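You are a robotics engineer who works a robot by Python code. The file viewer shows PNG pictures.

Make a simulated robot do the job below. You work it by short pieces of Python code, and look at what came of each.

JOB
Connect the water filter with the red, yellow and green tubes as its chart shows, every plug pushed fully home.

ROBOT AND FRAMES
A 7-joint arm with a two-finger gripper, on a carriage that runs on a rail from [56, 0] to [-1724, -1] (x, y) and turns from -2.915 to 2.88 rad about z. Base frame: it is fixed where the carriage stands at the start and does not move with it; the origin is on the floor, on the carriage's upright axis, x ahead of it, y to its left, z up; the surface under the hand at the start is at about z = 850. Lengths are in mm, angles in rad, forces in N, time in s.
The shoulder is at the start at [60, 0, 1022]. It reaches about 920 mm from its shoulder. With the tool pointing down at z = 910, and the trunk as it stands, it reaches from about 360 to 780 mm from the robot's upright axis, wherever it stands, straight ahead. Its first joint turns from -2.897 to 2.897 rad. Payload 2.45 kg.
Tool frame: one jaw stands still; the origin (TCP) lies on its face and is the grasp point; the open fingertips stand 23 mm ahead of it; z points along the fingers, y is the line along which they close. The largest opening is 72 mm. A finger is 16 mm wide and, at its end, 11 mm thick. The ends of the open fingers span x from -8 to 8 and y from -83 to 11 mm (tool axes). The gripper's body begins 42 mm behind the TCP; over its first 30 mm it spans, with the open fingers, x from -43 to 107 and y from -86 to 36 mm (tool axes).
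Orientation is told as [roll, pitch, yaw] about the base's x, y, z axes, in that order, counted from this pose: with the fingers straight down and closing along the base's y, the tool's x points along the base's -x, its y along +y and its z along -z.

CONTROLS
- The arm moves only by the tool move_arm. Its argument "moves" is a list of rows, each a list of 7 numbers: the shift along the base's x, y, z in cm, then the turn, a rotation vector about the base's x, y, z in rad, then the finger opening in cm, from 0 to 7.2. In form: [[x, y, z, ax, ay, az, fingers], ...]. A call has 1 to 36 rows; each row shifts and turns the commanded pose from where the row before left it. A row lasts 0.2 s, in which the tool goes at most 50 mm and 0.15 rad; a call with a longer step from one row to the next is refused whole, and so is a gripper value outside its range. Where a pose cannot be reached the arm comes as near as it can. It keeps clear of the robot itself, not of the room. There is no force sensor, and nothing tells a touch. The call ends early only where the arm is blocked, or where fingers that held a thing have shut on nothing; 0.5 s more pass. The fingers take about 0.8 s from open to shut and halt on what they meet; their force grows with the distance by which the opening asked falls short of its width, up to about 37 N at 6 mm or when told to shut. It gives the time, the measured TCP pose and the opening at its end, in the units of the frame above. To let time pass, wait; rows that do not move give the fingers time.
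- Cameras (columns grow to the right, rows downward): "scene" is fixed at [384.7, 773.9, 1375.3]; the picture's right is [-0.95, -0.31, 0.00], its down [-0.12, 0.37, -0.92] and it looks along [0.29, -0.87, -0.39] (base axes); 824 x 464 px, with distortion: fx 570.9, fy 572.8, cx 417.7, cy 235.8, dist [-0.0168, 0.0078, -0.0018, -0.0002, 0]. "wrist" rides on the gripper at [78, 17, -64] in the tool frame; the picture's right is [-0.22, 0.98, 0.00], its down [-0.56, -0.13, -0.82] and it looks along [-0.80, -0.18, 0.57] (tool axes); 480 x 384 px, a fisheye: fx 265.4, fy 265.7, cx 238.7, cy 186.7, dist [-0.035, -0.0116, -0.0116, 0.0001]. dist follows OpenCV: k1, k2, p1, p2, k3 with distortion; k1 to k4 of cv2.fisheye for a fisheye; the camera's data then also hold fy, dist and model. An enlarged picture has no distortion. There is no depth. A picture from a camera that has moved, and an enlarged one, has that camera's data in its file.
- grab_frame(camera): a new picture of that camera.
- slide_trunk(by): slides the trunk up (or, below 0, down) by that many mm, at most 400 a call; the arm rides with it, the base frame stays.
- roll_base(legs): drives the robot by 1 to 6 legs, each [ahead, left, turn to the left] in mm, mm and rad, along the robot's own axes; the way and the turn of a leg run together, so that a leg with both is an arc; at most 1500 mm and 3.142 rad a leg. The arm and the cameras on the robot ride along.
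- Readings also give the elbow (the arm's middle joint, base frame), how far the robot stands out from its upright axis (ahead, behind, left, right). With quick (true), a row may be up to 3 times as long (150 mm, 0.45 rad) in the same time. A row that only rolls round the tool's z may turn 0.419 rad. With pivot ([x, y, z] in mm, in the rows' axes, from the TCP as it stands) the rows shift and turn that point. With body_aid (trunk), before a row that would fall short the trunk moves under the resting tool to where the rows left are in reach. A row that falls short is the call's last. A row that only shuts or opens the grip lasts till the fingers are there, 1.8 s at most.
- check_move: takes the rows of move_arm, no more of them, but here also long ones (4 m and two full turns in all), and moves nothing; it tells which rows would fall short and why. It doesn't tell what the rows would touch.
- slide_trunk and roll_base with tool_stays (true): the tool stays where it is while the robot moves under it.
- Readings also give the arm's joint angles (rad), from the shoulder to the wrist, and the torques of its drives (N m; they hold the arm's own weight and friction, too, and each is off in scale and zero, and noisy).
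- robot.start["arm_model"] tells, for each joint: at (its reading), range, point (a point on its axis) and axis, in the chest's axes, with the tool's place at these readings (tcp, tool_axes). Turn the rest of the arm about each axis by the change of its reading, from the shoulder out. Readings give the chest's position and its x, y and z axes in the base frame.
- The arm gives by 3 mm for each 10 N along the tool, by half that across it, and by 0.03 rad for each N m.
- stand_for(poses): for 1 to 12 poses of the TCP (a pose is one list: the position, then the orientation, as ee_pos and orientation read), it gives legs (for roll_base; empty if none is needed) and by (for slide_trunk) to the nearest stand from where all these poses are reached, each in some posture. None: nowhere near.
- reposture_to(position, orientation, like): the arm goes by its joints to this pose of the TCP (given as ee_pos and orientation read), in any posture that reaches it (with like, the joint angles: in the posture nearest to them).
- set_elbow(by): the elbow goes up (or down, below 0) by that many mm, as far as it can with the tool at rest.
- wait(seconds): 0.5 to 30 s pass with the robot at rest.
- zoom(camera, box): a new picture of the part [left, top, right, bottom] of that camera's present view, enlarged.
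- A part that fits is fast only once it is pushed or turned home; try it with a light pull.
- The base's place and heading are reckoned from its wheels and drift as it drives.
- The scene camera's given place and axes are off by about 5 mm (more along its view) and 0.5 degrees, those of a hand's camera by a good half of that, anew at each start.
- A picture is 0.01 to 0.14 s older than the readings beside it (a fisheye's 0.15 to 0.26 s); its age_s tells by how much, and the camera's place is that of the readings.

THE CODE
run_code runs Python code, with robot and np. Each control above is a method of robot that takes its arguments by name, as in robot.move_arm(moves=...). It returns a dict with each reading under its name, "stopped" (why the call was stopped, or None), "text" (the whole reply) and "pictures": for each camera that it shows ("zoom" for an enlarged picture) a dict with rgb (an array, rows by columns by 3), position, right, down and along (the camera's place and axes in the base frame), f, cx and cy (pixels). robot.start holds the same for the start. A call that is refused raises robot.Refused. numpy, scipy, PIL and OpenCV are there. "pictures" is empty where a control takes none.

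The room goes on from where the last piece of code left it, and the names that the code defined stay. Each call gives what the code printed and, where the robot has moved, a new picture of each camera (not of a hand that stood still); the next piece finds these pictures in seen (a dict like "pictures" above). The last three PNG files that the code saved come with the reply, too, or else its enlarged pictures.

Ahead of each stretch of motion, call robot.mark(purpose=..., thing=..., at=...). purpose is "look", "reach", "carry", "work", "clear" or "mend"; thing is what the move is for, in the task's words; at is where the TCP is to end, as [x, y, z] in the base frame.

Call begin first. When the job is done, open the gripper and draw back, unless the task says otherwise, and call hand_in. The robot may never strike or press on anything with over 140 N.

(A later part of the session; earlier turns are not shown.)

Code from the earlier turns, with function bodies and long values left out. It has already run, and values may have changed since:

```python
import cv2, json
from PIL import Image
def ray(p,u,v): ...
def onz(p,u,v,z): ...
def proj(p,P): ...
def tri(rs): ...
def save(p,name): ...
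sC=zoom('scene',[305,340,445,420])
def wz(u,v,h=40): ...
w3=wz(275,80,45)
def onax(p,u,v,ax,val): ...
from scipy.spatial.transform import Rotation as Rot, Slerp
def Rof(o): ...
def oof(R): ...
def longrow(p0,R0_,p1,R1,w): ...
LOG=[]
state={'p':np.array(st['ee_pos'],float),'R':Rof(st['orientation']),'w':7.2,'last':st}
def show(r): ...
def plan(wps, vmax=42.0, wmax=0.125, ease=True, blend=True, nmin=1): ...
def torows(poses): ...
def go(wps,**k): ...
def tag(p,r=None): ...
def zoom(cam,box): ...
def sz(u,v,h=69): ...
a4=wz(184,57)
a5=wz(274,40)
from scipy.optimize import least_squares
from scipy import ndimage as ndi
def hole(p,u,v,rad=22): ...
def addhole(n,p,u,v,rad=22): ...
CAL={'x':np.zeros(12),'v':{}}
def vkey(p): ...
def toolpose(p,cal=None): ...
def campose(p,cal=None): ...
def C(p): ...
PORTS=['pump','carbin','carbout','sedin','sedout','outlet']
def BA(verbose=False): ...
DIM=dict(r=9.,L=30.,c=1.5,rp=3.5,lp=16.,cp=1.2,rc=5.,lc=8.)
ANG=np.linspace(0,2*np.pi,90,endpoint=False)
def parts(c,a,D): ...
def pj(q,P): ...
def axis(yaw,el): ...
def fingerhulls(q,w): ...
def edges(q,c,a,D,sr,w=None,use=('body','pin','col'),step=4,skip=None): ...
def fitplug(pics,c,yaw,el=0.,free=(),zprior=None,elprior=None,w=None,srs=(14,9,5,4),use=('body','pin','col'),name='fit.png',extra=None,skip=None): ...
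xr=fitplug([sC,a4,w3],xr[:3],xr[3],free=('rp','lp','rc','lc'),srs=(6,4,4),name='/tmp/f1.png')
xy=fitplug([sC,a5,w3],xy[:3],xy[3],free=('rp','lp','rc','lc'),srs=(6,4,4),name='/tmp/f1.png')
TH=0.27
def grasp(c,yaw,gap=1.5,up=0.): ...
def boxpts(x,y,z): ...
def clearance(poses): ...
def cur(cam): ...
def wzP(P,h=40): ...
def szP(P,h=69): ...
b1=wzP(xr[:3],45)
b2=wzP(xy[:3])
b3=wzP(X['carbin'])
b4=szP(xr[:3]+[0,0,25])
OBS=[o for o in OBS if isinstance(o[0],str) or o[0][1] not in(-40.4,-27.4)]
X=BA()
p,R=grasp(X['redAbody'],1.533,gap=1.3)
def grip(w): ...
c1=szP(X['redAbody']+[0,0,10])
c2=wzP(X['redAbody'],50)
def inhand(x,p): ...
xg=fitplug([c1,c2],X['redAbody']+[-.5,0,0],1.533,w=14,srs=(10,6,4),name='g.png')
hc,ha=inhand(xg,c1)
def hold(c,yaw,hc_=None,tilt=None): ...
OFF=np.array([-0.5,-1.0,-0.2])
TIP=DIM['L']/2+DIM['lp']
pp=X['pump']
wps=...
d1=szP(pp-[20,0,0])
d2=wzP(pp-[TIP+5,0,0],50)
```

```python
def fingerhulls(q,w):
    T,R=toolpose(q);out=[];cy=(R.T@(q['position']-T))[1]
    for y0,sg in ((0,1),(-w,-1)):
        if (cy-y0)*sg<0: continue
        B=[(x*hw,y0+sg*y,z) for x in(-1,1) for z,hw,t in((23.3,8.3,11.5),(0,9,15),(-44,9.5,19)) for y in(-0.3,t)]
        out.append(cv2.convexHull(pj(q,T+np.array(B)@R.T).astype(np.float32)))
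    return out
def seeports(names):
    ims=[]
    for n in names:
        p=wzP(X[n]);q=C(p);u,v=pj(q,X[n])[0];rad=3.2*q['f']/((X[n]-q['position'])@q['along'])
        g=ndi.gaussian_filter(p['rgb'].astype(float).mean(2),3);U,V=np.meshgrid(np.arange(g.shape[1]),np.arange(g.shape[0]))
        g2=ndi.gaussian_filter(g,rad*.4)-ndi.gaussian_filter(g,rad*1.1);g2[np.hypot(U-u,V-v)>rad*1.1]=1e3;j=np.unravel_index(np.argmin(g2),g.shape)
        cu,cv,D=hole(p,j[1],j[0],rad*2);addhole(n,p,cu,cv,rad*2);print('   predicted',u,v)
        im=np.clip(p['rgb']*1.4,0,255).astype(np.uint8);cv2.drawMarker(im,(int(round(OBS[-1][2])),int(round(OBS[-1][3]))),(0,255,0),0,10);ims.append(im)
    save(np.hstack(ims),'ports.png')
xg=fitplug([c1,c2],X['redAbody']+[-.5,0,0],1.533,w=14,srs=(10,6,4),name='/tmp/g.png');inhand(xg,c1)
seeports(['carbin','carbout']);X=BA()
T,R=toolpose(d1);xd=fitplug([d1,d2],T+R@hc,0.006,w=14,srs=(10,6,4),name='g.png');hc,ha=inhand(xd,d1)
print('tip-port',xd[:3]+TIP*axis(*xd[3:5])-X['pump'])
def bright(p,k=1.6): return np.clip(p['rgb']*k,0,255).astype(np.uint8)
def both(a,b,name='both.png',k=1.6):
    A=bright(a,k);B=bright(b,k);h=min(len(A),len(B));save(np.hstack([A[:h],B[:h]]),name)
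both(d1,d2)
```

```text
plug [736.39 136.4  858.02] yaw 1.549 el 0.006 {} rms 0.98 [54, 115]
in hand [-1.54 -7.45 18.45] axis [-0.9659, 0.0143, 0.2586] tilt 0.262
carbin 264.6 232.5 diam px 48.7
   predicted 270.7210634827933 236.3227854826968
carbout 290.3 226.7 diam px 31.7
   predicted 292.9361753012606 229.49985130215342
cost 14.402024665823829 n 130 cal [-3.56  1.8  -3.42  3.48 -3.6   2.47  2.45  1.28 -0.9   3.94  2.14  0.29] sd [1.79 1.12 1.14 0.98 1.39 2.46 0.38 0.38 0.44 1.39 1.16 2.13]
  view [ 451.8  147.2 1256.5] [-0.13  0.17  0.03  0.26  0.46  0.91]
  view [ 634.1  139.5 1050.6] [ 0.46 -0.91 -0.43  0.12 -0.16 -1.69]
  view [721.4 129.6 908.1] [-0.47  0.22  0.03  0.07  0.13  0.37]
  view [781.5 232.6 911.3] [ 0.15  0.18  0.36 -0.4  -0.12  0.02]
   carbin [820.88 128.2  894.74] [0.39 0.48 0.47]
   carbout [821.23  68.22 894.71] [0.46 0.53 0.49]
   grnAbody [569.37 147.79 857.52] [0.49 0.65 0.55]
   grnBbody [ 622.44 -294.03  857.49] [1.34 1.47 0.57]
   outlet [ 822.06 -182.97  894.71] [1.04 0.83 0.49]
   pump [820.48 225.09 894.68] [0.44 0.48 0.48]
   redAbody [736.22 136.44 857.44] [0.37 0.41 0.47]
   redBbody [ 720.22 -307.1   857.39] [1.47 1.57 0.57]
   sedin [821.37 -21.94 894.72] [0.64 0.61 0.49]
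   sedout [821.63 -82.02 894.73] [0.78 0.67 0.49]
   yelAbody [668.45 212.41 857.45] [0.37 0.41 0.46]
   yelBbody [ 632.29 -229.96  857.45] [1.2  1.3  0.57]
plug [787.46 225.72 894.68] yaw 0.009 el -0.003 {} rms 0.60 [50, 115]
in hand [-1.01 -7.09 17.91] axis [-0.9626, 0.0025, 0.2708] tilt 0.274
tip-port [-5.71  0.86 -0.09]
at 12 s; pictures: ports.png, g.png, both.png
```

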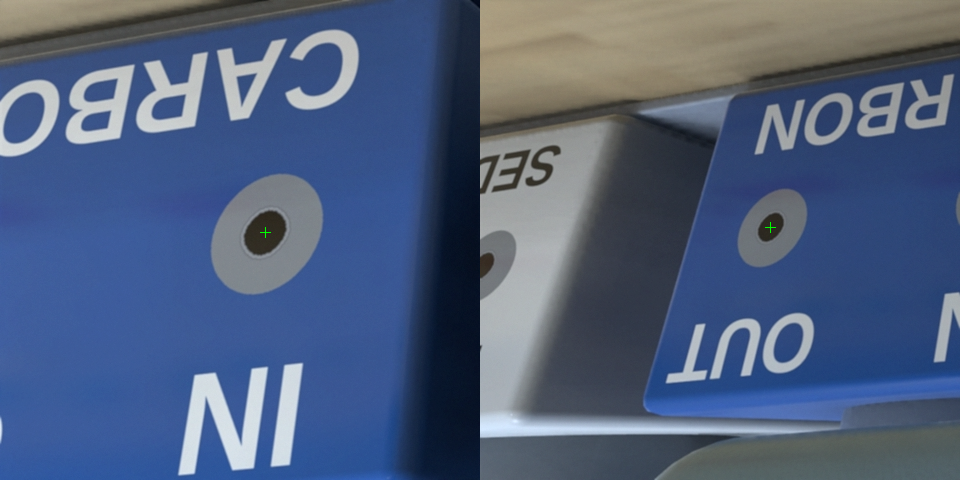

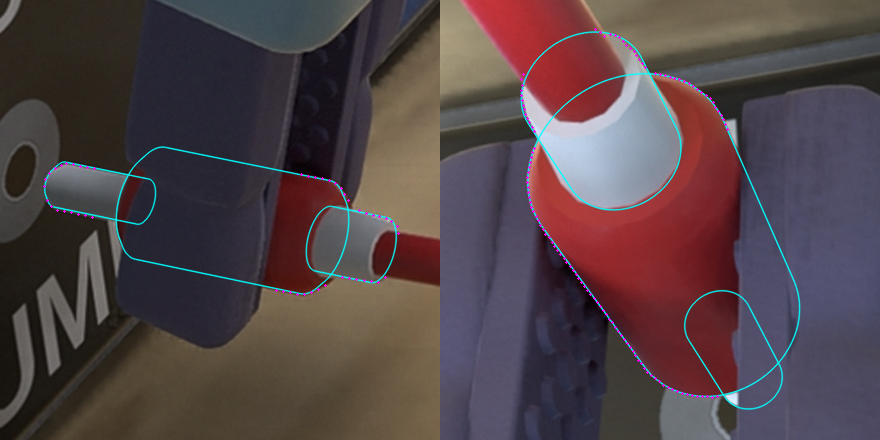

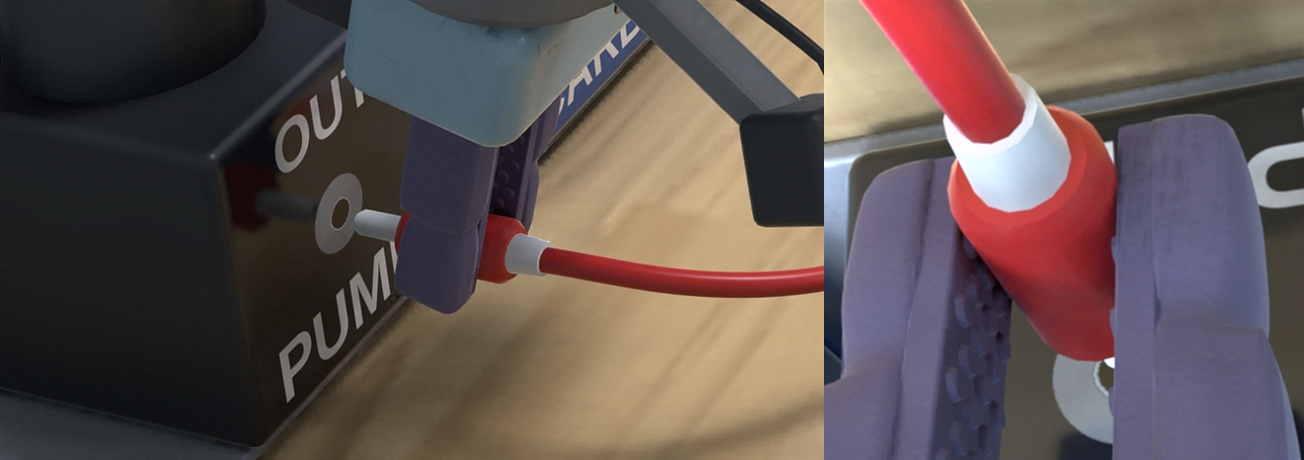

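```python
def ringoverlay(p,P,rs=(3.2,9.0)):
    q=C(p);im=bright(p).copy()
    for r_ in rs:
        for a in pj(q,P+r_*np.stack([0*ANG,np.cos(ANG),np.sin(ANG)],1))[::2]: cv2.circle(im,tuple(np.round(a*16).astype(int).tolist()),8,(0,255,0),-1,cv2.LINE_AA,4)
    return im
save(np.hstack([ringoverlay(d1,X['pump']),ringoverlay(d2,X['pump'])[:460]]),'ring.png')
def steps(ds,w=None):
    w=state['w'] if w is None else w
    rows=[[float(a)/10 for a in d[:3]]+([float(a) for a in d[3:6]] if len(d)>3 else [0,0,0])+[w] for d in ds]
    r=robot.move_arm(moves=rows);state['p']=state['p']+np.sum([d[:3] for d in ds],0)
    for d in ds:
        if len(d)>3: state['R']=Rot.from_rotvec(d[3:6]).as_matrix()@state['R']
    state.update(w=w,last=r);show(r);print('   cmd',state['p'],'err',np.array(r['ee_pos'])-state['p']);LOG.append(r)
    if r['stopped']: print(r['text'])
    return r
def measure(port,use=('body','pin','col'),name='g.png'):
    global hc,ha,m1,m2
    T,R=toolpose(tag({}));c=T+R@hc;a=R@ha
    m1=szP(c+[10,0,0]);m2=wzP(c,50)
    def skip(q,k,m):
        if k!='pin': return False
        if q['cam']=='wrist': return True
        e=pj(q,X[port]-[0.5,0,0])[0];return np.linalg.norm(m-e)<4.5*q['f']/((X[port]-q['position'])@q['along']) or m[0]<e[0]
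    x=fitplug([m1,m2],c,np.arctan2(a[1],a[0]),np.arcsin(a[2]),w=14,srs=(9,6,4),use=use,name=name,skip=skip);hc,ha=inhand(x,m1)
    d=x[:3]+TIP*axis(*x[3:5])-X[port];print('tip-port',d,'gap body-face %.2f'%(DIM['lp']-d[0]));both(m1,m2);return d,x
robot.mark(purpose='work',thing='push red plug into PUMP OUT',at=(state['p']+[19,-1,0]).tolist())
r=steps([[2.5,-0.9,0.1],[2.5,0,0],[2.5,0,0],[2.5,0,0]])
d,x=measure('pump')
```

```text
stopped None | t 12.9 pos [790.1, 230.8, 911.1] ori [-0.002, -0.269, 0.006] w 13.2
   q [-0.255, 1.038, 0.223, 1.007, -0.644, 1.028, 0.271] tau [-2.06, -31.86, 2.04, -8.67, -0.27, -0.86, -0.01] chest [50.2, -0.5, 1022.3]
   cmd [791.89 232.97 912.78] err [-1.79 -2.17 -1.68]
plug [796.24 223.57 893.88] yaw 0.011 el -0.000 {} rms 0.74 [33, 115]
in hand [-1.3  -7.23 18.24] axis [-0.964, 0.0059, 0.2658] tilt 0.269
tip-port [ 3.06 -1.21 -0.81] gap body-face 10.59
at 13 s; pictures: scene, wrist, ring.png, g.png, both.png
```

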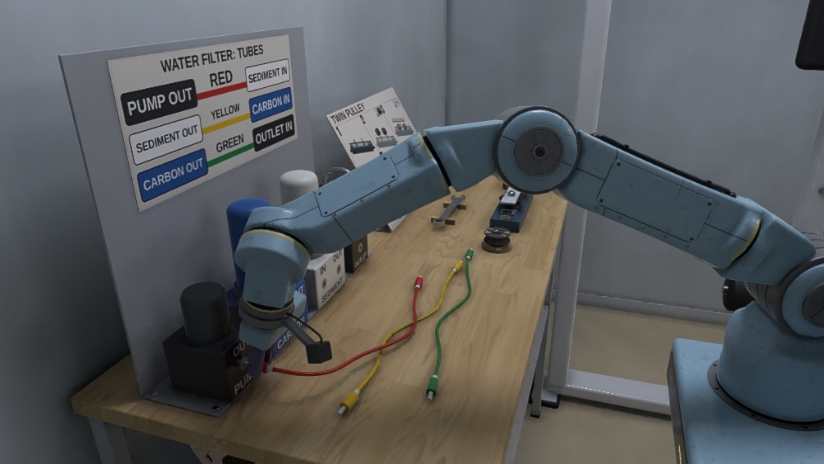

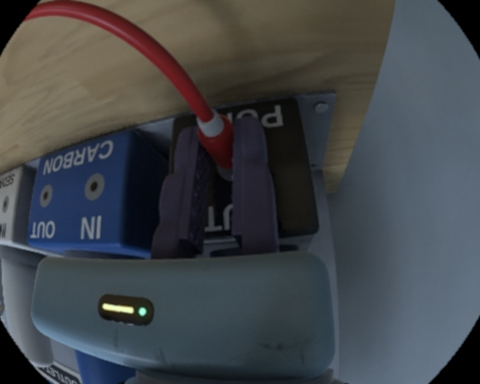

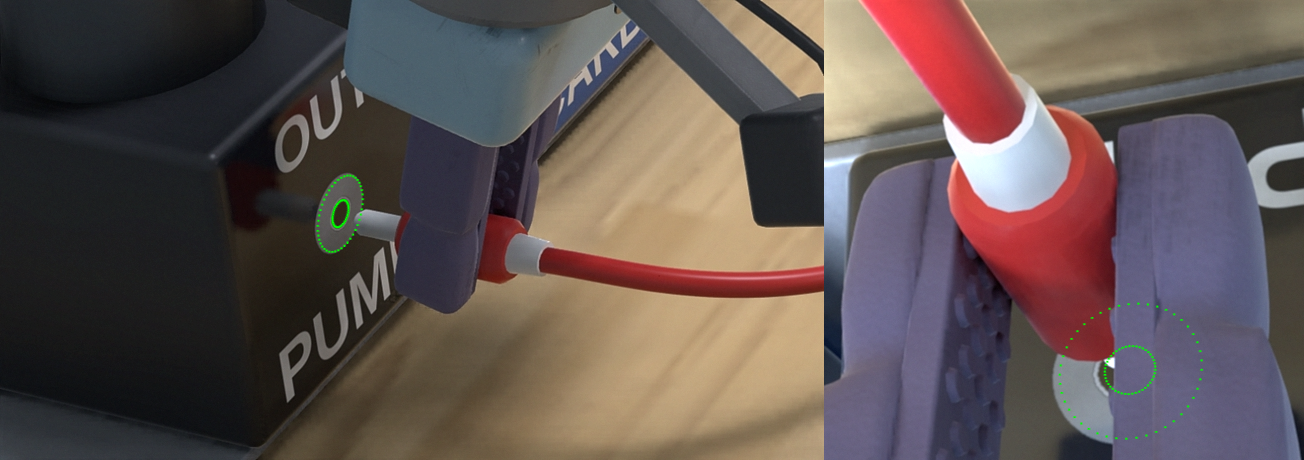

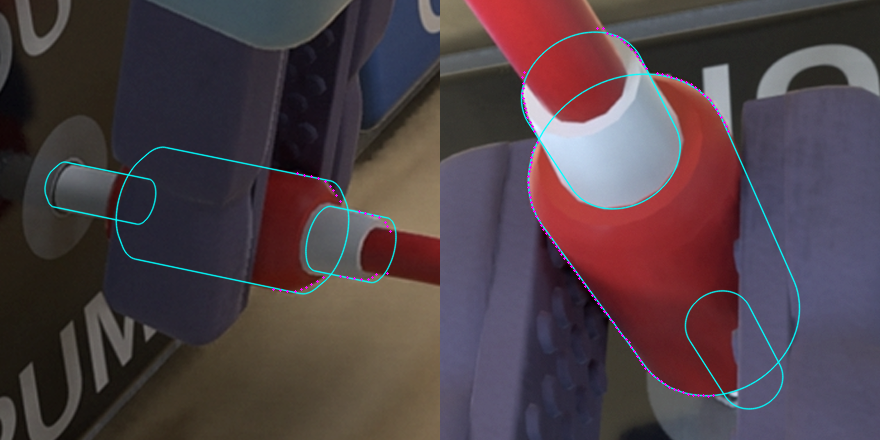

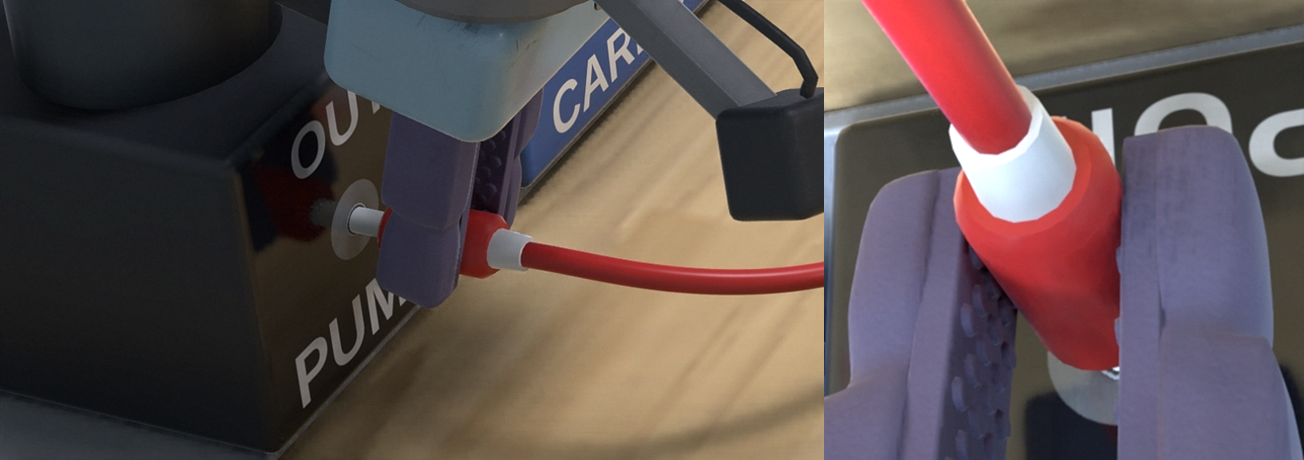

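```python
r=steps([[3,0,0],[3,0,0],[3,0,0],[2,0,0],[1.5,0,0]])
def quick(port,name='both.png'):
    global m1,m2
    m1=szP(X[port]-[12,0,0],50);T,R=toolpose(m1);m2=wzP(T+R@hc,50);both(m1,m2,name)
quick('pump')
x=fitplug([m1],X['pump']-[14,0,0],0.004,w=14,use=('body','col'),extra=lambda x:[(x[1]-X['pump'][1])/.1,(x[2]-X['pump'][2])/.1,(x[3]-.004)/.01,x[4]/.01],name='g.png');print('gap',X['pump'][0]-x[0]-DIM['L']/2)
```

```text
stopped None | t 14.6 pos [800.9, 231.9, 912.5] ori [-0.002, -0.263, 0.002] w 13.2
   q [-0.258, 1.077, 0.222, 0.923, -0.649, 1.087, 0.229] tau [-1.04, -32.79, 2.16, -11.32, -0.52, -2.0, -0.21] chest [49.9, -0.6, 1022.2]
   cmd [804.39 232.97 912.78] err [-3.49 -1.07 -0.28]
plug [806.99 225.05 894.72] yaw 0.006 el -0.003 {} rms 0.98 [47]
gap -0.16062978661093474
at 15 s; pictures: scene, wrist, both.png, g.png
```

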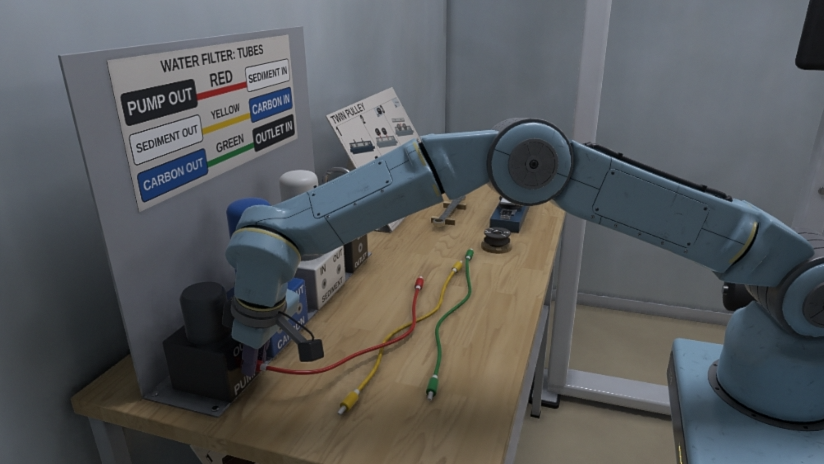

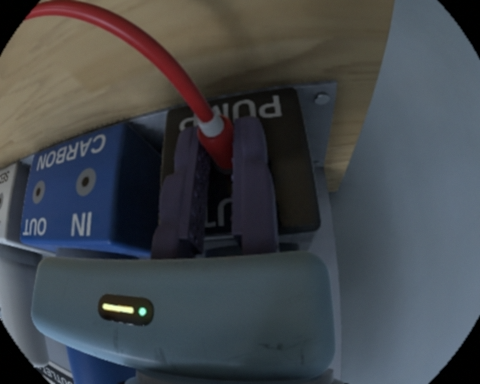

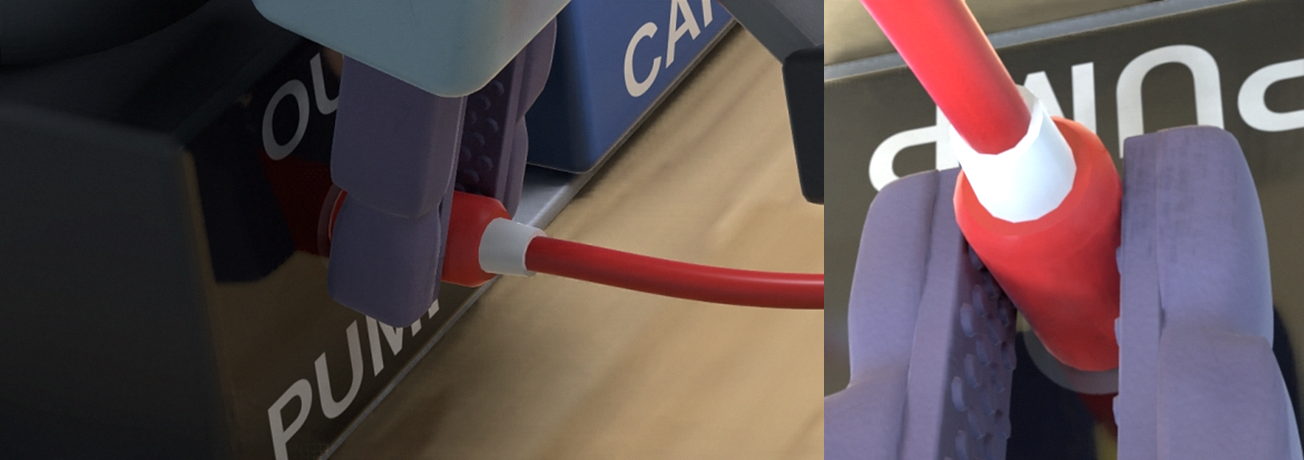

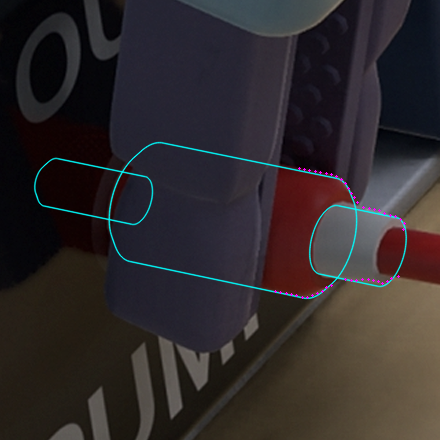

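```python
def gap(port,w=14,name='g.png'):
    quick(port)
    x=fitplug([m1],X[port]-[14,0,0],0.004,w=w,use=('body','col'),srs=(10,6,4),extra=lambda x:[(x[1]-X[port][1])/.1,(x[2]-X[port][2])/.1,(x[3]-.004)/.01,x[4]/.01],name=name);g=X[port][0]-x[0]-DIM['L']/2;print('gap %.2f'%g);return g
robot.mark(purpose='work',thing='light pull on red plug in PUMP OUT',at=(state['p']+[-3,0,0]).tolist())
r=steps([[-2,0,0],[-1.2,0,0]])
gap('pump')
```

```text
stopped None | t 15.3 pos [800.8, 231.8, 912.4] ori [-0.002, -0.271, 0.003] w 13.2
   q [-0.258, 1.07, 0.222, 0.937, -0.649, 1.07, 0.236] tau [-3.25, -31.83, 2.74, -8.5, 0.17, -0.47, -0.11] chest [50.5, -0.5, 1022.2]
   cmd [801.19 232.97 912.78] err [-0.39 -1.17 -0.38]
plug [806.93 225.06 894.72] yaw 0.006 el -0.002 {} rms 0.87 [47]
gap -0.11
at 15 s; pictures: scene, wrist, both.png, g.png
```

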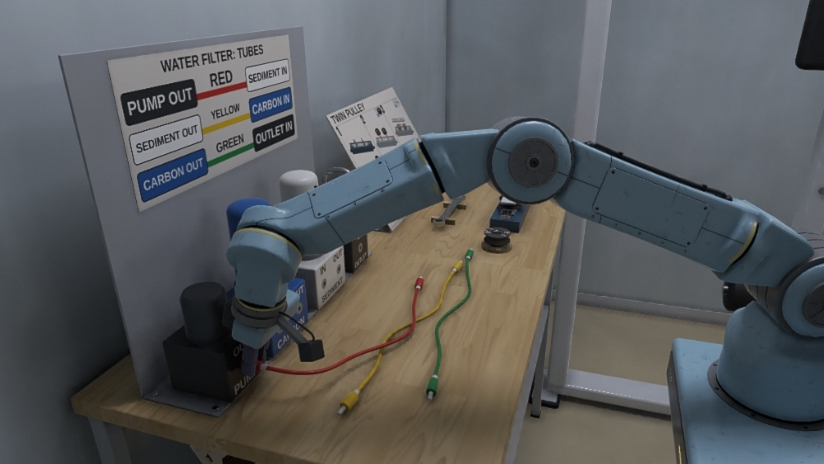

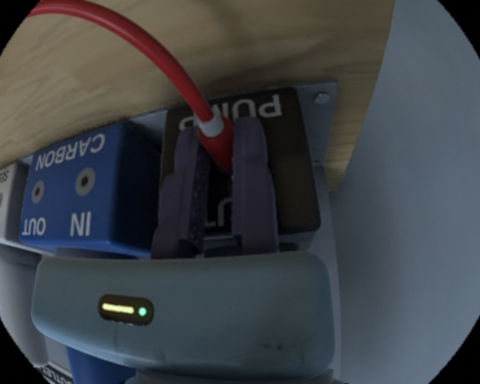

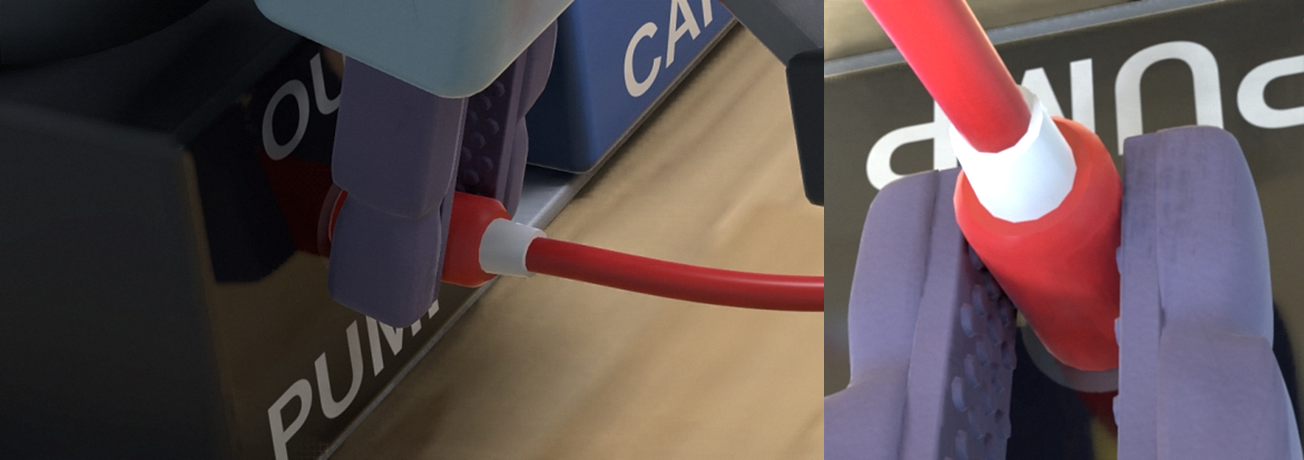

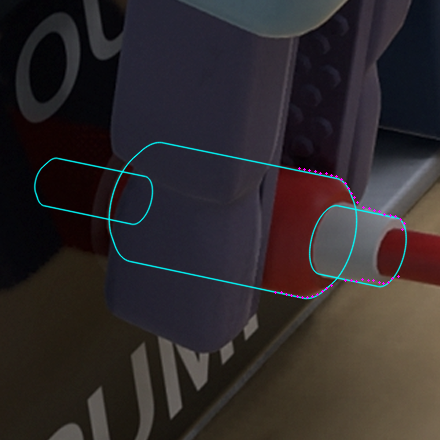

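```python
r=steps([[-1.5,0,0]])
gap('pump')
e1=sz(418,285);save(e1,'e1.png')
```

```text
stopped None | t 15.8 pos [800.8, 231.7, 912.2] ori [-0.001, -0.273, 0.007] w 13.2
   q [-0.257, 1.065, 0.22, 0.948, -0.648, 1.058, 0.241] tau [-2.66, -32.76, 3.55, -7.29, 0.4, 0.44, -0.01] chest [49.6, 0.4, 1021.0]
   cmd [799.69 232.97 912.78] err [ 1.11 -1.27 -0.58]
plug [806.84 225.07 894.7 ] yaw 0.004 el -0.000 {} rms 0.70 [46]
gap -0.02
at 16 s; pictures: scene, wrist, both.png, g.png, e1.png
```

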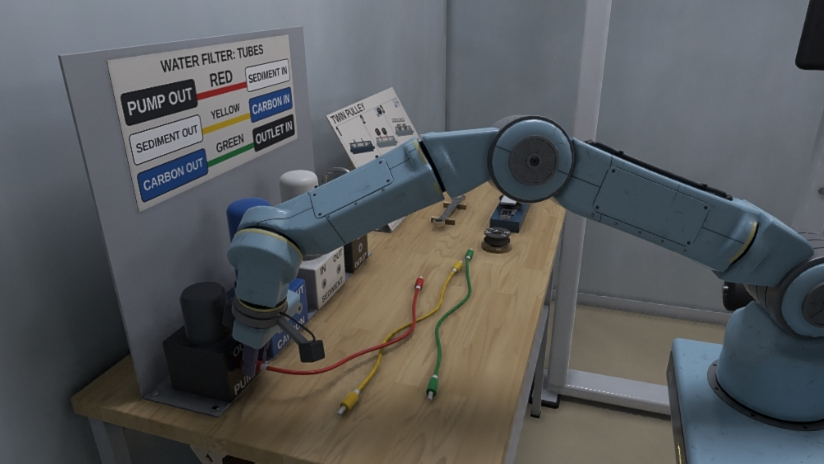

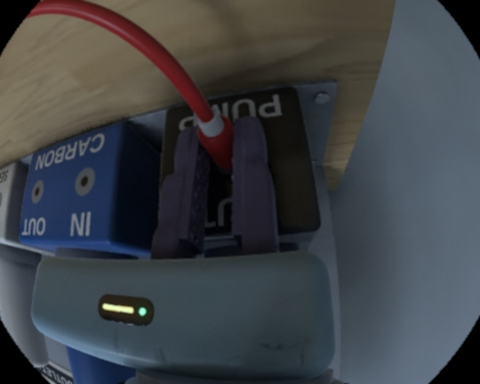

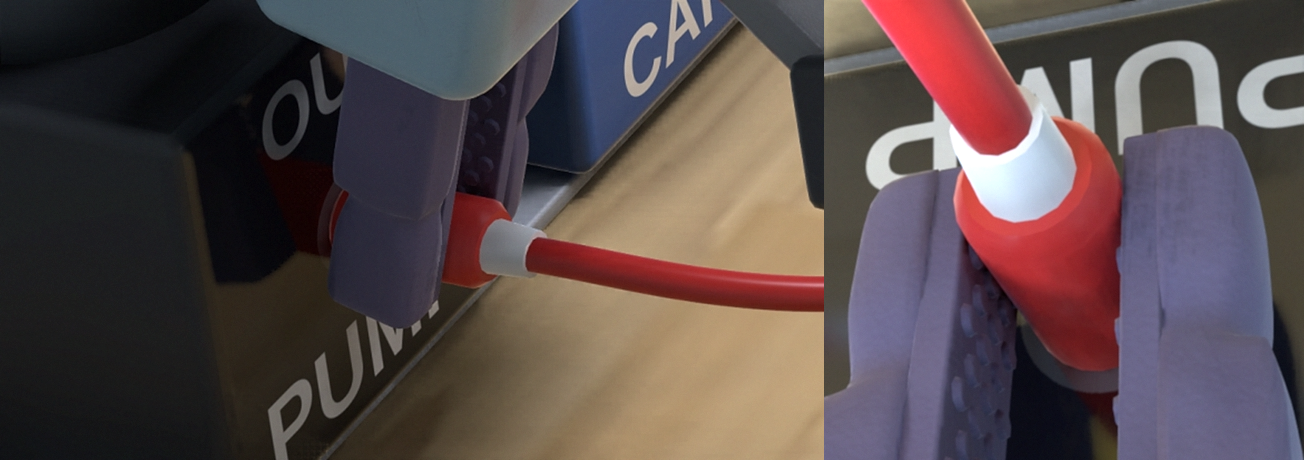

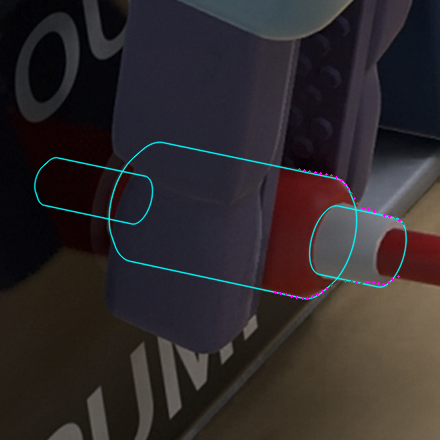

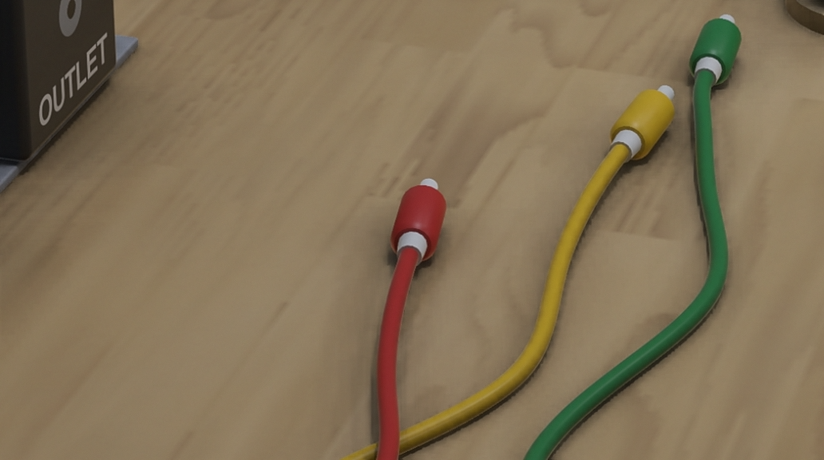

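```python
ZP=857.45
def tableplug(p,uv_body,uv_tip,uv_col,name='t.png'):
    q=C(p);c=onz(q,*uv_body,ZP);d=onz(q,*uv_tip,ZP)-onz(q,*uv_col,ZP)
    return fitplug([p],c,np.arctan2(d[1],d[0]),zprior=(ZP,.1),elprior=(0,.002),srs=(8,5,4),name=name)
xb=tableplug(e1,(418,223),(430,184),(409,251))
OFF=np.array([-0.5,-0.6,-0.4])
def release():
    robot.mark(purpose='clear',thing='plug in its port',at=(state['p']+[-15,3,35]).tolist())
    return steps([[1.2,0,0],[0,1.0,0],[0,2.0,0]],w=2.7)
r=release()
p,R=grasp(xb[:3],xb[3],gap=4,up=25)
robot.mark(purpose='reach',thing='red tube, plug for SEDIMENT IN',at=grasp(xb[:3],xb[3])[0].tolist())
s0=state['p'].copy()
wps=[(s0+[-12,0,30],state['R'],2.7),(s0+[-50,-30,65],Rof([0,-TH,-0.15]),2.7),(p+[15,45,45],Rof([0,-TH,xb[3]+0.15]),2.7),(p-OFF,R,2.7)]
print(clearance(plan(wps,vmax=8,wmax=.03)[3:]))
r=go(wps,vmax=36,wmax=.13)
g1=szP(xb[:3]+[0,0,15]);g2=wzP(xb[:3],45)
xb2=fitplug([g2],xb[:3],xb[3],zprior=(ZP,.1),elprior=(0,.002),name='t.png')
save(g1,'g1.png');gap('pump',w=None,name='g.png')
```

```text
plug [ 682.9  -138.14  857.45] yaw -1.387 el -0.000 {} rms 0.41 [49]
stopped None | t 16.9 pos [800.3, 235.8, 911.6] ori [-0.001, -0.273, 0.007] w 27.4
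   q [-0.262, 1.068, 0.22, 0.942, -0.648, 1.061, 0.243] tau [-1.65, -31.34, 1.92, -8.5, -0.2, -0.39, -0.05] chest [49.7, -1.1, 1021.6]
   cmd [800.89 235.97 912.78] err [-0.59 -0.17 -1.18]
13.5
stopped None | t 20.2 pos [693.2, -130.2, 899.8] ori [0.004, -0.268, -1.386] w 27.4
   q [0.049, 0.817, -0.154, 1.527, -0.431, 0.843, 1.168] tau [-0.87, -26.23, -0.69, -7.06, -0.27, -0.09, -0.12] chest [48.8, 0.9, 1021.4]
   rows 14 cmd [ 693.33 -128.58  900.87] err [-0.13 -1.62 -1.07] rot err mrad [ 2.67 -3.42  1.69]
plug [ 681.59 -137.83  857.4 ] yaw -1.393 el -0.001 {} rms 0.97 [201]
plug [807.03 225.05 894.73] yaw 0.002 el 0.004 {} rms 0.72 [115]
gap -0.21
at 20 s; pictures: scene, wrist, g1.png, both.png, g.png
```

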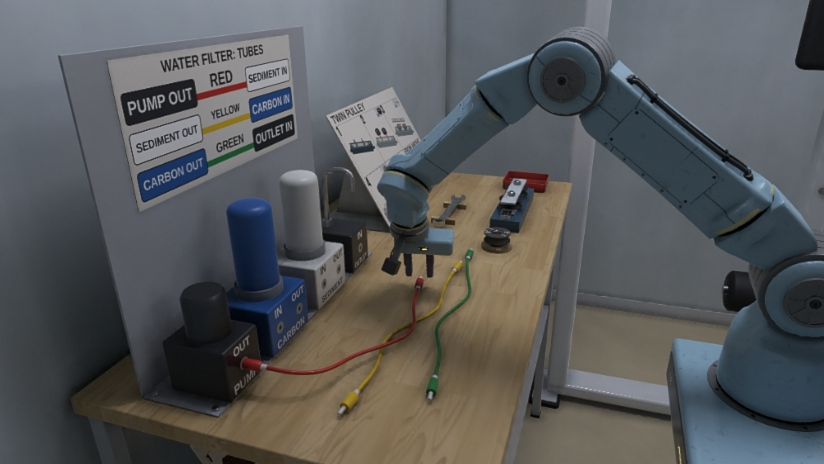

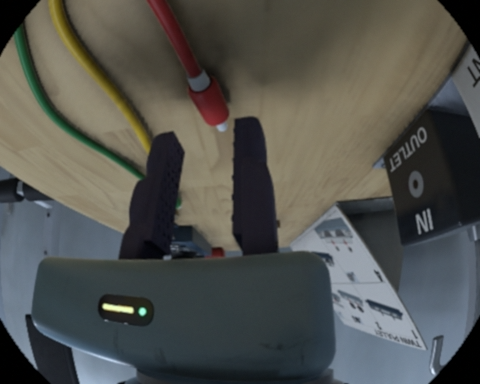

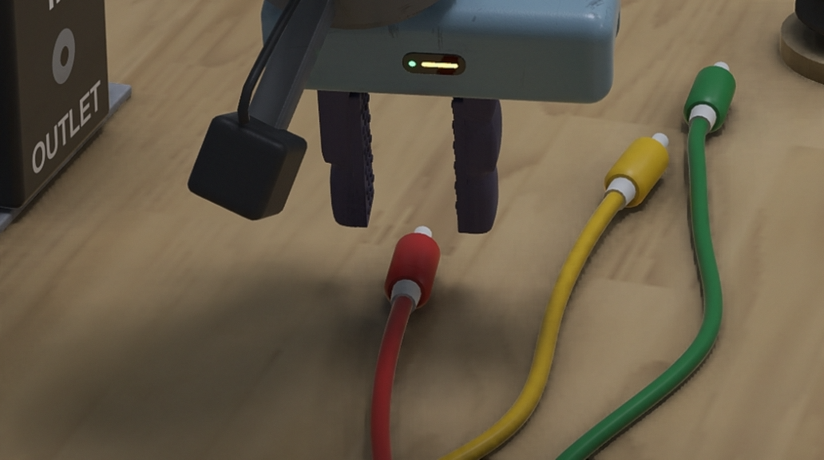

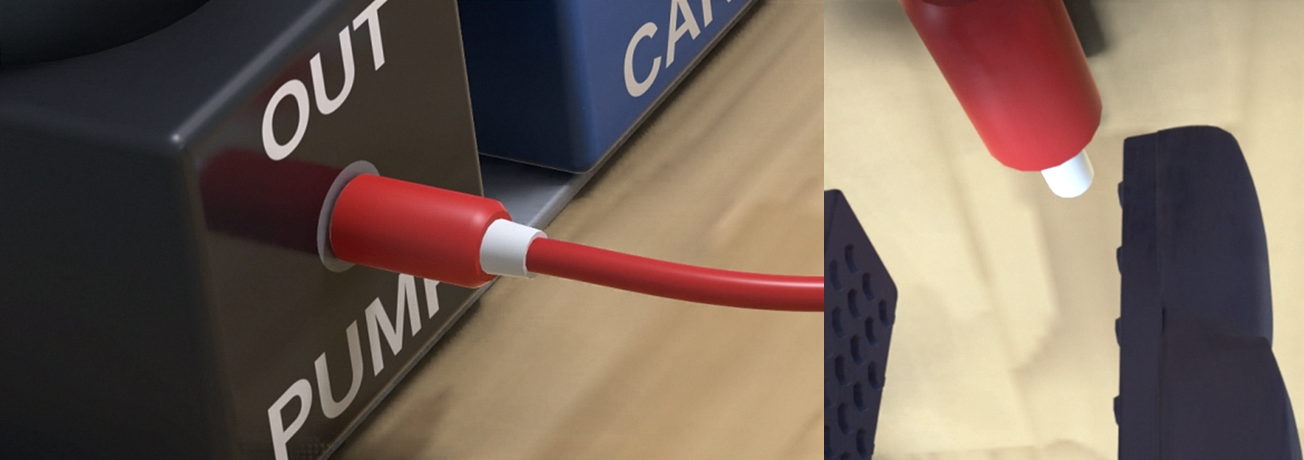

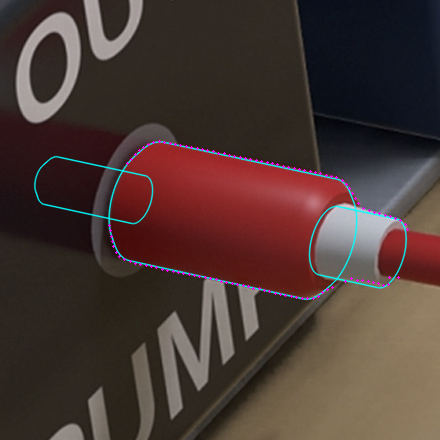

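```python
def BA(verbose=False):
    names=sorted({o[0] for o in OBS if isinstance(o[0],str)});vs=list(dict.fromkeys(vkey(o[1]) for o in OBS if o[1]['cam']=='wrist' or not isinstance(o[0],str)))
    X0=np.array([tri([ray(C(o[1]),o[2],o[3]) for o in OBS if isinstance(o[0],str) and o[0]==n])[0] for n in names])
    def un(x): return {'x':x[:12],'v':{k:x[12+6*i:18+6*i] for i,k in enumerate(vs)}},dict(zip(names,x[12+6*len(vs):].reshape(-1,3)))
    def res(x):
        cal,X=un(x);out=[];cache={}
        for n,p,u,v,s in OBS:
            key=(p['cam'],vkey(p))
            if key not in cache: cache[key]=(campose(p,cal),toolpose(p,cal))
            (o,R),(T,Rt)=cache[key]
            P=X[n] if isinstance(n,str) else T+Rt@np.array(n)
            c=R.T@(P-o);out+=[(p['f']*c[0]/c[2]+p['cx']-u)/s,(p['f']*c[1]/c[2]+p['cy']-v)/s]
        out+=list(x[:12]/np.array([5,5,5,8,8,8,2.5,2.5,2.5,5,5,5]))
        for k in vs: out+=list(cal['v'][k]/np.array([.6,.6,.6,1.6,1.6,1.6]))
        Pp=np.array([X[n] for n in PORTS]);z=Pp[:,2];out+=list((z-z.mean())/0.15)
        out+=list((Pp[:,0]-np.polyval(np.polyfit(Pp[:,1],Pp[:,0],1),Pp[:,1]))/0.05)
        z=np.array([X[n][2] for n in names if 'body' in n]);out+=list((z-z.mean())/0.2)
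        return np.array(out)
    s=least_squares(res,np.concatenate([CAL['x']]+[CAL['v'].get(k,np.zeros(6)) for k in vs]+[X0.ravel()]),loss='soft_l1',f_scale=2,max_nfev=12)
    cal,X=un(s.x);CAL.update(cal)
    print('cost %.1f'%s.cost,'n',len(s.fun),'cal',cal['x']);print('  last view',np.array(vs[-1]),cal['v'][vs[-1]])
    print('  ',{n:np.round(X[n],2).tolist() for n in PORTS},'plug z',np.mean([X[n][2] for n in names if 'body' in n]).round(2))
    if verbose:
        for i,o in enumerate(OBS):
            if np.abs(s.fun[2*i:2*i+2]).max()>1.5: print(o[0],o[1]['cam'],s.fun[2*i:2*i+2]*o[4])
    return X
def curoff():
    T,R=toolpose(tag({}));o=T-state['p'];print('offset true-cmd',o);return o
OBS+=[('redB2body',e1,*pj(C(e1),xb[:3])[0],0.7),('redB2body',g2,*pj(C(g2),xb2[:3])[0],1.)]
seeports(['outlet']);X=BA(True);print(X['redB2body'])
OFF=curoff()
p,R=grasp(X['redB2body'],-1.39,gap=1.3)
r=go([(p-OFF+R@[0,1,0]+[0,0,10],R,2.7),(p-OFF,R,2.7)],vmax=13)
r=grip(0.0)
c1=szP(X['redB2body']+[0,0,10]);c2=wzP(X['redB2body'],50)
xg=fitplug([c1,c2],X['redB2body']+R@[0,1.3,0],-1.39,w=14,srs=(10,6,4),name='g.png');hc,ha=inhand(xg,c1)
```

```text
outlet 175.7 238.3 diam px 35.7
   predicted 193.3421224815412 241.06301711513672
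cost 12.0 n 149 cal [-1.78  3.22 -3.08  3.47 -3.45 -1.04  2.87  1.6  -1.38  3.51  2.02  2.59]
  last view [ 693.2 -130.2  899.8] [ 0.29  0.28  0.71 -0.14  0.2   1.01]
   {'pump': [820.73, 224.44, 894.46], 'carbin': [820.75, 127.45, 894.54], 'carbout': [820.77, 67.39, 894.54], 'sedin': [820.77, -22.9, 894.49], 'sedout': [820.79, -82.99, 894.51], 'outlet': [820.81, -184.11, 894.5]} plug z 857.21
[ 681.76 -138.55  857.19]
offset true-cmd [ 0.16 -1.35 -0.36]
stopped None | t 21.2 pos [688.6, -129.5, 874.1] ori [0.001, -0.268, -1.383] w 27.4
   q [0.044, 0.848, -0.159, 1.557, -0.417, 0.771, 1.204] tau [-1.15, -26.25, -0.62, -6.48, -0.21, 0.0, -0.12] chest [48.9, 0.9, 1021.4]
   rows 3 cmd [ 688.9  -128.77  875.58] err [-0.3  -0.73 -1.48] rot err mrad [ 2.14 -0.58  7.27]
stopped None | t 21.9 pos [688.7, -129.4, 874.1] ori [-0.001, -0.269, -1.393] w 13.2
   q [0.042, 0.85, -0.162, 1.555, -0.415, 0.777, 1.21] tau [-1.15, -26.9, -0.54, -6.59, -0.16, -0.2, -0.04] chest [48.9, 0.9, 1021.3]
plug [ 682.68 -136.48  857.33] yaw -1.397 el -0.003 {} rms 0.75 [27, 113]
in hand [-1.24 -7.16 17.74] axis [-0.9632, -0.0041, 0.2688] tilt 0.272
at 22 s; pictures: scene, wrist, ports.png, g.png
```

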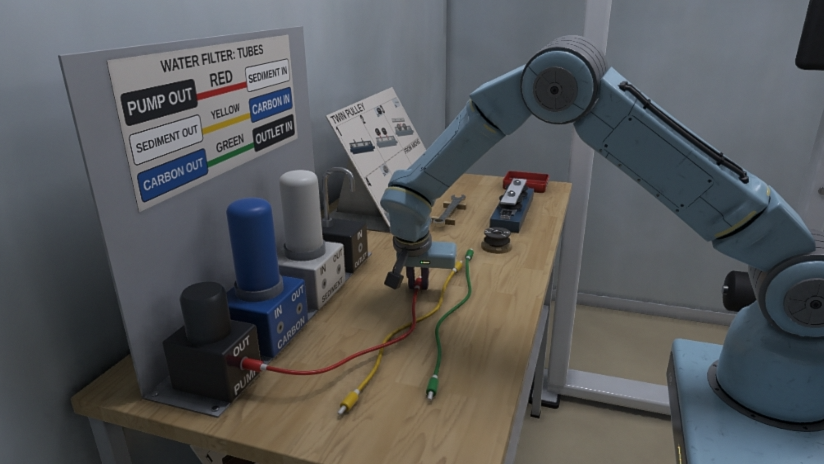

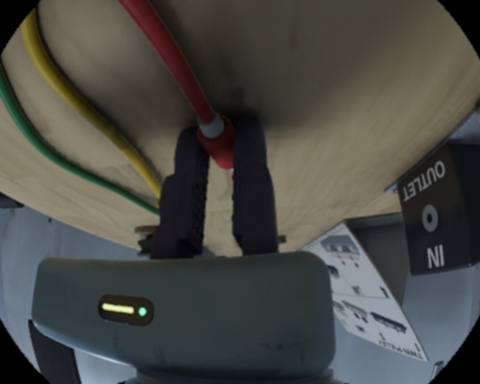

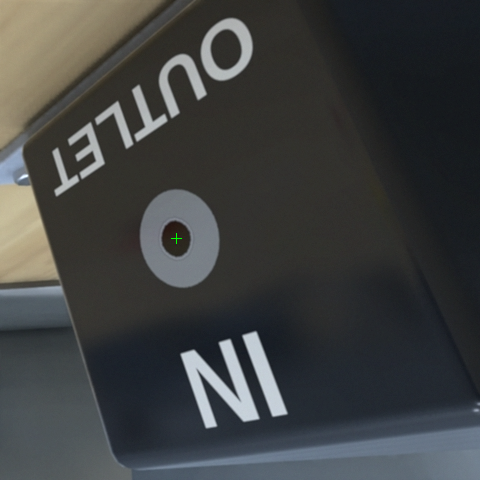

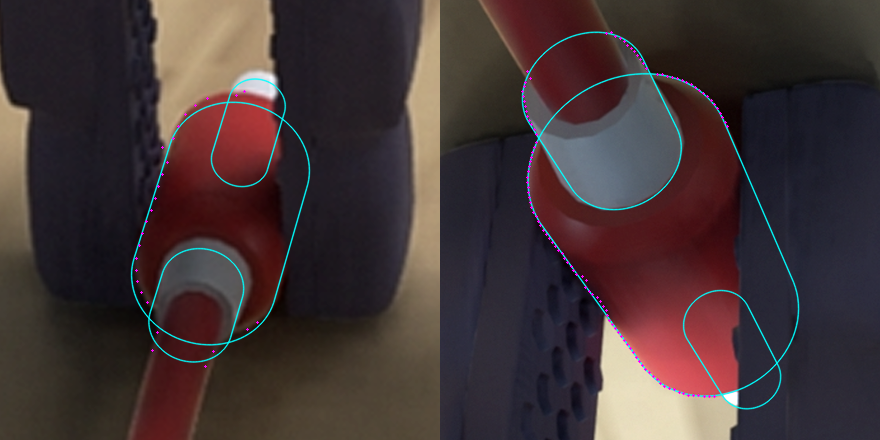

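```python
OFF=np.array([-0.3,-1.0,-0.7])
pp=X['sedin']
wps=[hold([683,-131,884],-1.33),hold([703,-78,901],-0.78),hold([745,-32,899],-0.2),hold([770,pp[1],pp[2]+.5],0.),hold(pp-[TIP+5,0,0],0.)]
print(clearance(plan(wps,vmax=8,wmax=.03)))
robot.mark(purpose='carry',thing='red tube plug to SEDIMENT IN',at=wps[-1][0].tolist())
r=go(wps,vmax=24,wmax=0.13)
def ringfit(p,P,w=14,x0=None):
    q=C(p);g=ndi.gaussian_filter(p['rgb'].astype(float).mean(2),0.8);Pc=P+[0.8,0,0];cen=pj(q,Pc)[0]
    A=np.linspace(0,2*np.pi,120,endpoint=False);M=pj(q,Pc+RRING*np.stack([0*A,np.cos(A),np.sin(A)],1))
    t=np.roll(M,-1,0)-np.roll(M,1,0);N=np.stack([t[:,1],-t[:,0]],1);N/=np.linalg.norm(N,axis=1)[:,None];N*=np.sign((N*(M-cen)).sum(1))[:,None]
    H=[]
    if w:
        T,R=toolpose(p);H=fingerhulls(q,w)+[cv2.convexHull(pj(q,v).astype(np.float32)) for v in parts(T+R@hc,R@ha,DIM).values()]
    d=np.zeros(2)
    for sr in(14,7,4):
        rows=[];b=[];E=[]
        for m,n in zip(M+d,N):
            if any(cv2.pointPolygonTest(h,(float(m[0]+s*n[0]),float(m[1]+s*n[1])),True)>-5 for h in H for s in(-sr,0,sr)): continue
            rr=np.arange(-sr,sr+.01,.25);pr=ndi.map_coordinates(g,[m[1]+rr*n[1],m[0]+rr*n[0]],order=1);gg=np.abs(ndi.gaussian_filter1d(pr,3,order=1,mode='nearest'));j=np.argmax(gg)
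            rows.append(n);b.append(rr[j]);E.append(m+rr[j]*n)
        rows=np.array(rows);b=np.array(b);s=least_squares(lambda z:rows@z-b,np.zeros(2),loss='cauchy',f_scale=sr/4);d+=s.x
    im=bright(p,1.3).copy()
    for a in (M+d)[::2]: cv2.circle(im,tuple(np.round(a*16).astype(int).tolist()),8,(0,255,0),-1,cv2.LINE_AA,4)
    print('ring shift',d,'n',len(b),'mean res %.2f rms %.2f'%(-s.fun.mean(),s.fun.std()))
    return pj(q,P)[0]+d,im
RRING=9.0
for o in [o for o in OBS if isinstance(o[0],str) and o[0] in PORTS and o[1]['cam']=='wrist'][-5:]:
    uv,_=ringfit(o[1],X[o[0]],w=None);print(o[0],uv-np.array(o[2:4]))
def wristhand(p):
    T,R=toolpose(p);a=R@ha
    x=fitplug([p],T+R@hc,np.arctan2(a[1],a[0]),np.arcsin(a[2]),w=14,srs=(9,6,4),use=('body','col'),name='/tmp/wh.png',extra=lambda x:[((R.T@(x[:3]-T))[1]+7.15)/.03])
    return inhand(x,p)
def align(port,others):
    global hc,ha,m1,m2,X
    T,R=toolpose(tag({}));m1=szP(T+R@hc+[10,0,0]);m2=wzP(T+R@hc+[8,0,0],50)
    hc,ha=wristhand(m2);a=R@ha;c=T+R@hc;dv=c-C(m1)['position'];dv/=np.linalg.norm(dv);y0=np.arctan2(a[1],a[0]);e0=np.arcsin(a[2])
    xs=fitplug([m1],c,y0,e0,w=14,srs=(9,7,5,4),name='/tmp/sh.png',extra=lambda x:[(x[:3]-c)@dv/.1,(x[3]-y0)/.003,(x[4]-e0)/.003])
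    OBS.append((tuple(hc),m1,*pj(C(m1),xs[:3])[0],1.0))
    uv,im=ringfit(m2,X[port]);OBS.append((port,m2,*uv,1.5))
    if others: seeports(others)
    X=BA(True);T,R=toolpose(m2);a=R@ha;d=T+R@hc+TIP*a-X[port];print('TIP-PORT',d,'yaw %.4f el %.4f'%(np.arctan2(a[1],a[0]),np.arcsin(a[2])));curoff()
    save(np.hstack([np.array(Image.open('/tmp/sh.png')),np.array(Image.open('/tmp/wh.png')),im[20:460]]),'align.png');return d,a
```

```text
21.3
stopped None | t 25.2 pos [782.7, -16.2, 911.7] ori [0.007, -0.273, -0.003] w 13.2
   q [0.22, 0.922, 0.36, 1.309, -0.635, 0.82, 0.04] tau [-1.25, -29.53, 3.24, -7.32, -0.03, -0.53, -0.05] chest [48.9, 0.8, 1021.8]
   rows 14 cmd [782.85 -14.74 911.96] err [-0.15 -1.46 -0.26] rot err mrad [ 6.74 -3.01 -1.12]
ring shift [ 0.92 -0.47] n 120 mean res 1.16 rms 0.75
sedin [ 0.93 -0.42]
ring shift [4.54 2.53] n 120 mean res 1.54 rms 1.97
carbin [4.58 2.57]
ring shift [-0.48 -4.97] n 120 mean res 1.71 rms 1.65
carbin [-0.39 -4.97]
ring shift [-0.85 -3.14] n 120 mean res 1.94 rms 1.39
carbout [-0.97 -3.09]
ring shift [-4.92 -0.57] n 120 mean res 2.05 rms 1.66
outlet [-4.81 -0.61]
at 25 s; pictures: scene, wrist
```

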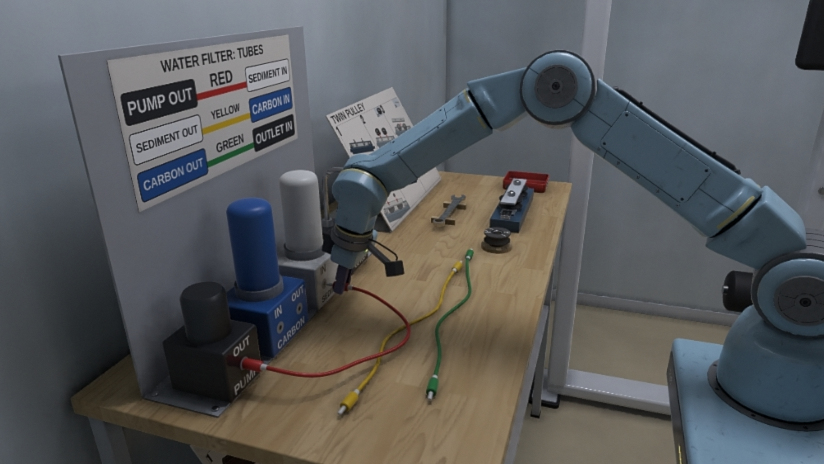

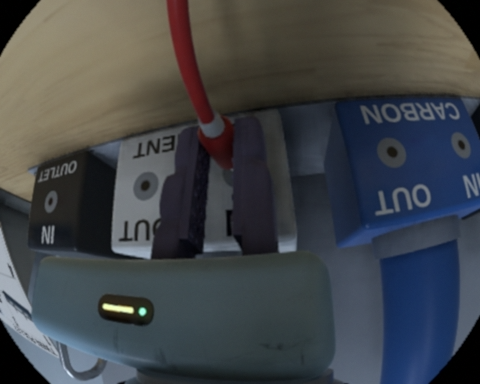

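```python
import inspect
RDX=0.0
def ringfit(p,P,w=14,quiet=False):
    q=C(p);g=ndi.gaussian_filter(p['rgb'].astype(float).mean(2),0.8);Pc=P+[RDX,0,0];cen=pj(q,Pc)[0]
    A=np.linspace(0,2*np.pi,120,endpoint=False);M=pj(q,Pc+RRING*np.stack([0*A,np.cos(A),np.sin(A)],1))
    t=np.roll(M,-1,0)-np.roll(M,1,0);N=np.stack([t[:,1],-t[:,0]],1);N/=np.linalg.norm(N,axis=1)[:,None];N*=np.sign((N*(M-cen)).sum(1))[:,None]
    H=[]
    if w:
        T,R=toolpose(p);H=fingerhulls(q,w)+[cv2.convexHull(pj(q,v).astype(np.float32)) for v in parts(T+R@hc,R@ha,DIM).values()]
    d=np.zeros(2)
    for sr in(14,7,4):
        rows=[];b=[]
        for m,n in zip(M+d,N):
            if any(cv2.pointPolygonTest(h,(float(m[0]+s*n[0]),float(m[1]+s*n[1])),True)>-5 for h in H for s in(-sr,0,sr)): continue
            rr=np.arange(-sr,sr+.01,.25);pr=ndi.map_coordinates(g,[m[1]+rr*n[1],m[0]+rr*n[0]],order=1);gg=np.abs(ndi.gaussian_filter1d(pr,3,order=1,mode='nearest'));j=np.argmax(gg)
            rows.append(n);b.append(rr[j])
        rows=np.array(rows);b=np.array(b);s=least_squares(lambda z:rows@z-b,np.zeros(2),loss='cauchy',f_scale=sr/4);d+=s.x
    im=bright(p,1.3).copy()
    for a in (M+d)[::2]: cv2.circle(im,tuple(np.round(a*16).astype(int).tolist()),8,(0,255,0),-1,cv2.LINE_AA,4)
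    print('ring shift',d,'n',len(b),'mean res %.2f rms %.2f'%(-s.fun.mean(),s.fun.std()))
    return pj(q,P)[0]+d,im
RRING=9.25
for RDX in (0.,-0.2):
  for o in [o for o in OBS if isinstance(o[0],str) and o[0] in PORTS and o[1]['cam']=='wrist'][-5:]:
    uv,_=ringfit(o[1],X[o[0]],w=None)
```

```text
ring shift [0.29 0.49] n 120 mean res 0.57 rms 0.11
ring shift [0.1  0.35] n 120 mean res 1.90 rms 1.39
ring shift [ 2.12 -1.39] n 120 mean res 1.67 rms 1.15
ring shift [ 1.91 -0.7 ] n 120 mean res 1.15 rms 0.60
ring shift [0.09 0.53] n 120 mean res 1.49 rms 0.99
ring shift [0.42 0.78] n 120 mean res 0.56 rms 0.11
ring shift [-0.96  0.53] n 120 mean res 1.90 rms 1.41
ring shift [ 2.88 -0.96] n 120 mean res 1.62 rms 1.09
ring shift [ 2.76 -0.42] n 120 mean res 1.13 rms 0.55
ring shift [0.98 0.15] n 120 mean res 1.52 rms 1.00
at 25 s; pictures: none, as the robot has not moved
```

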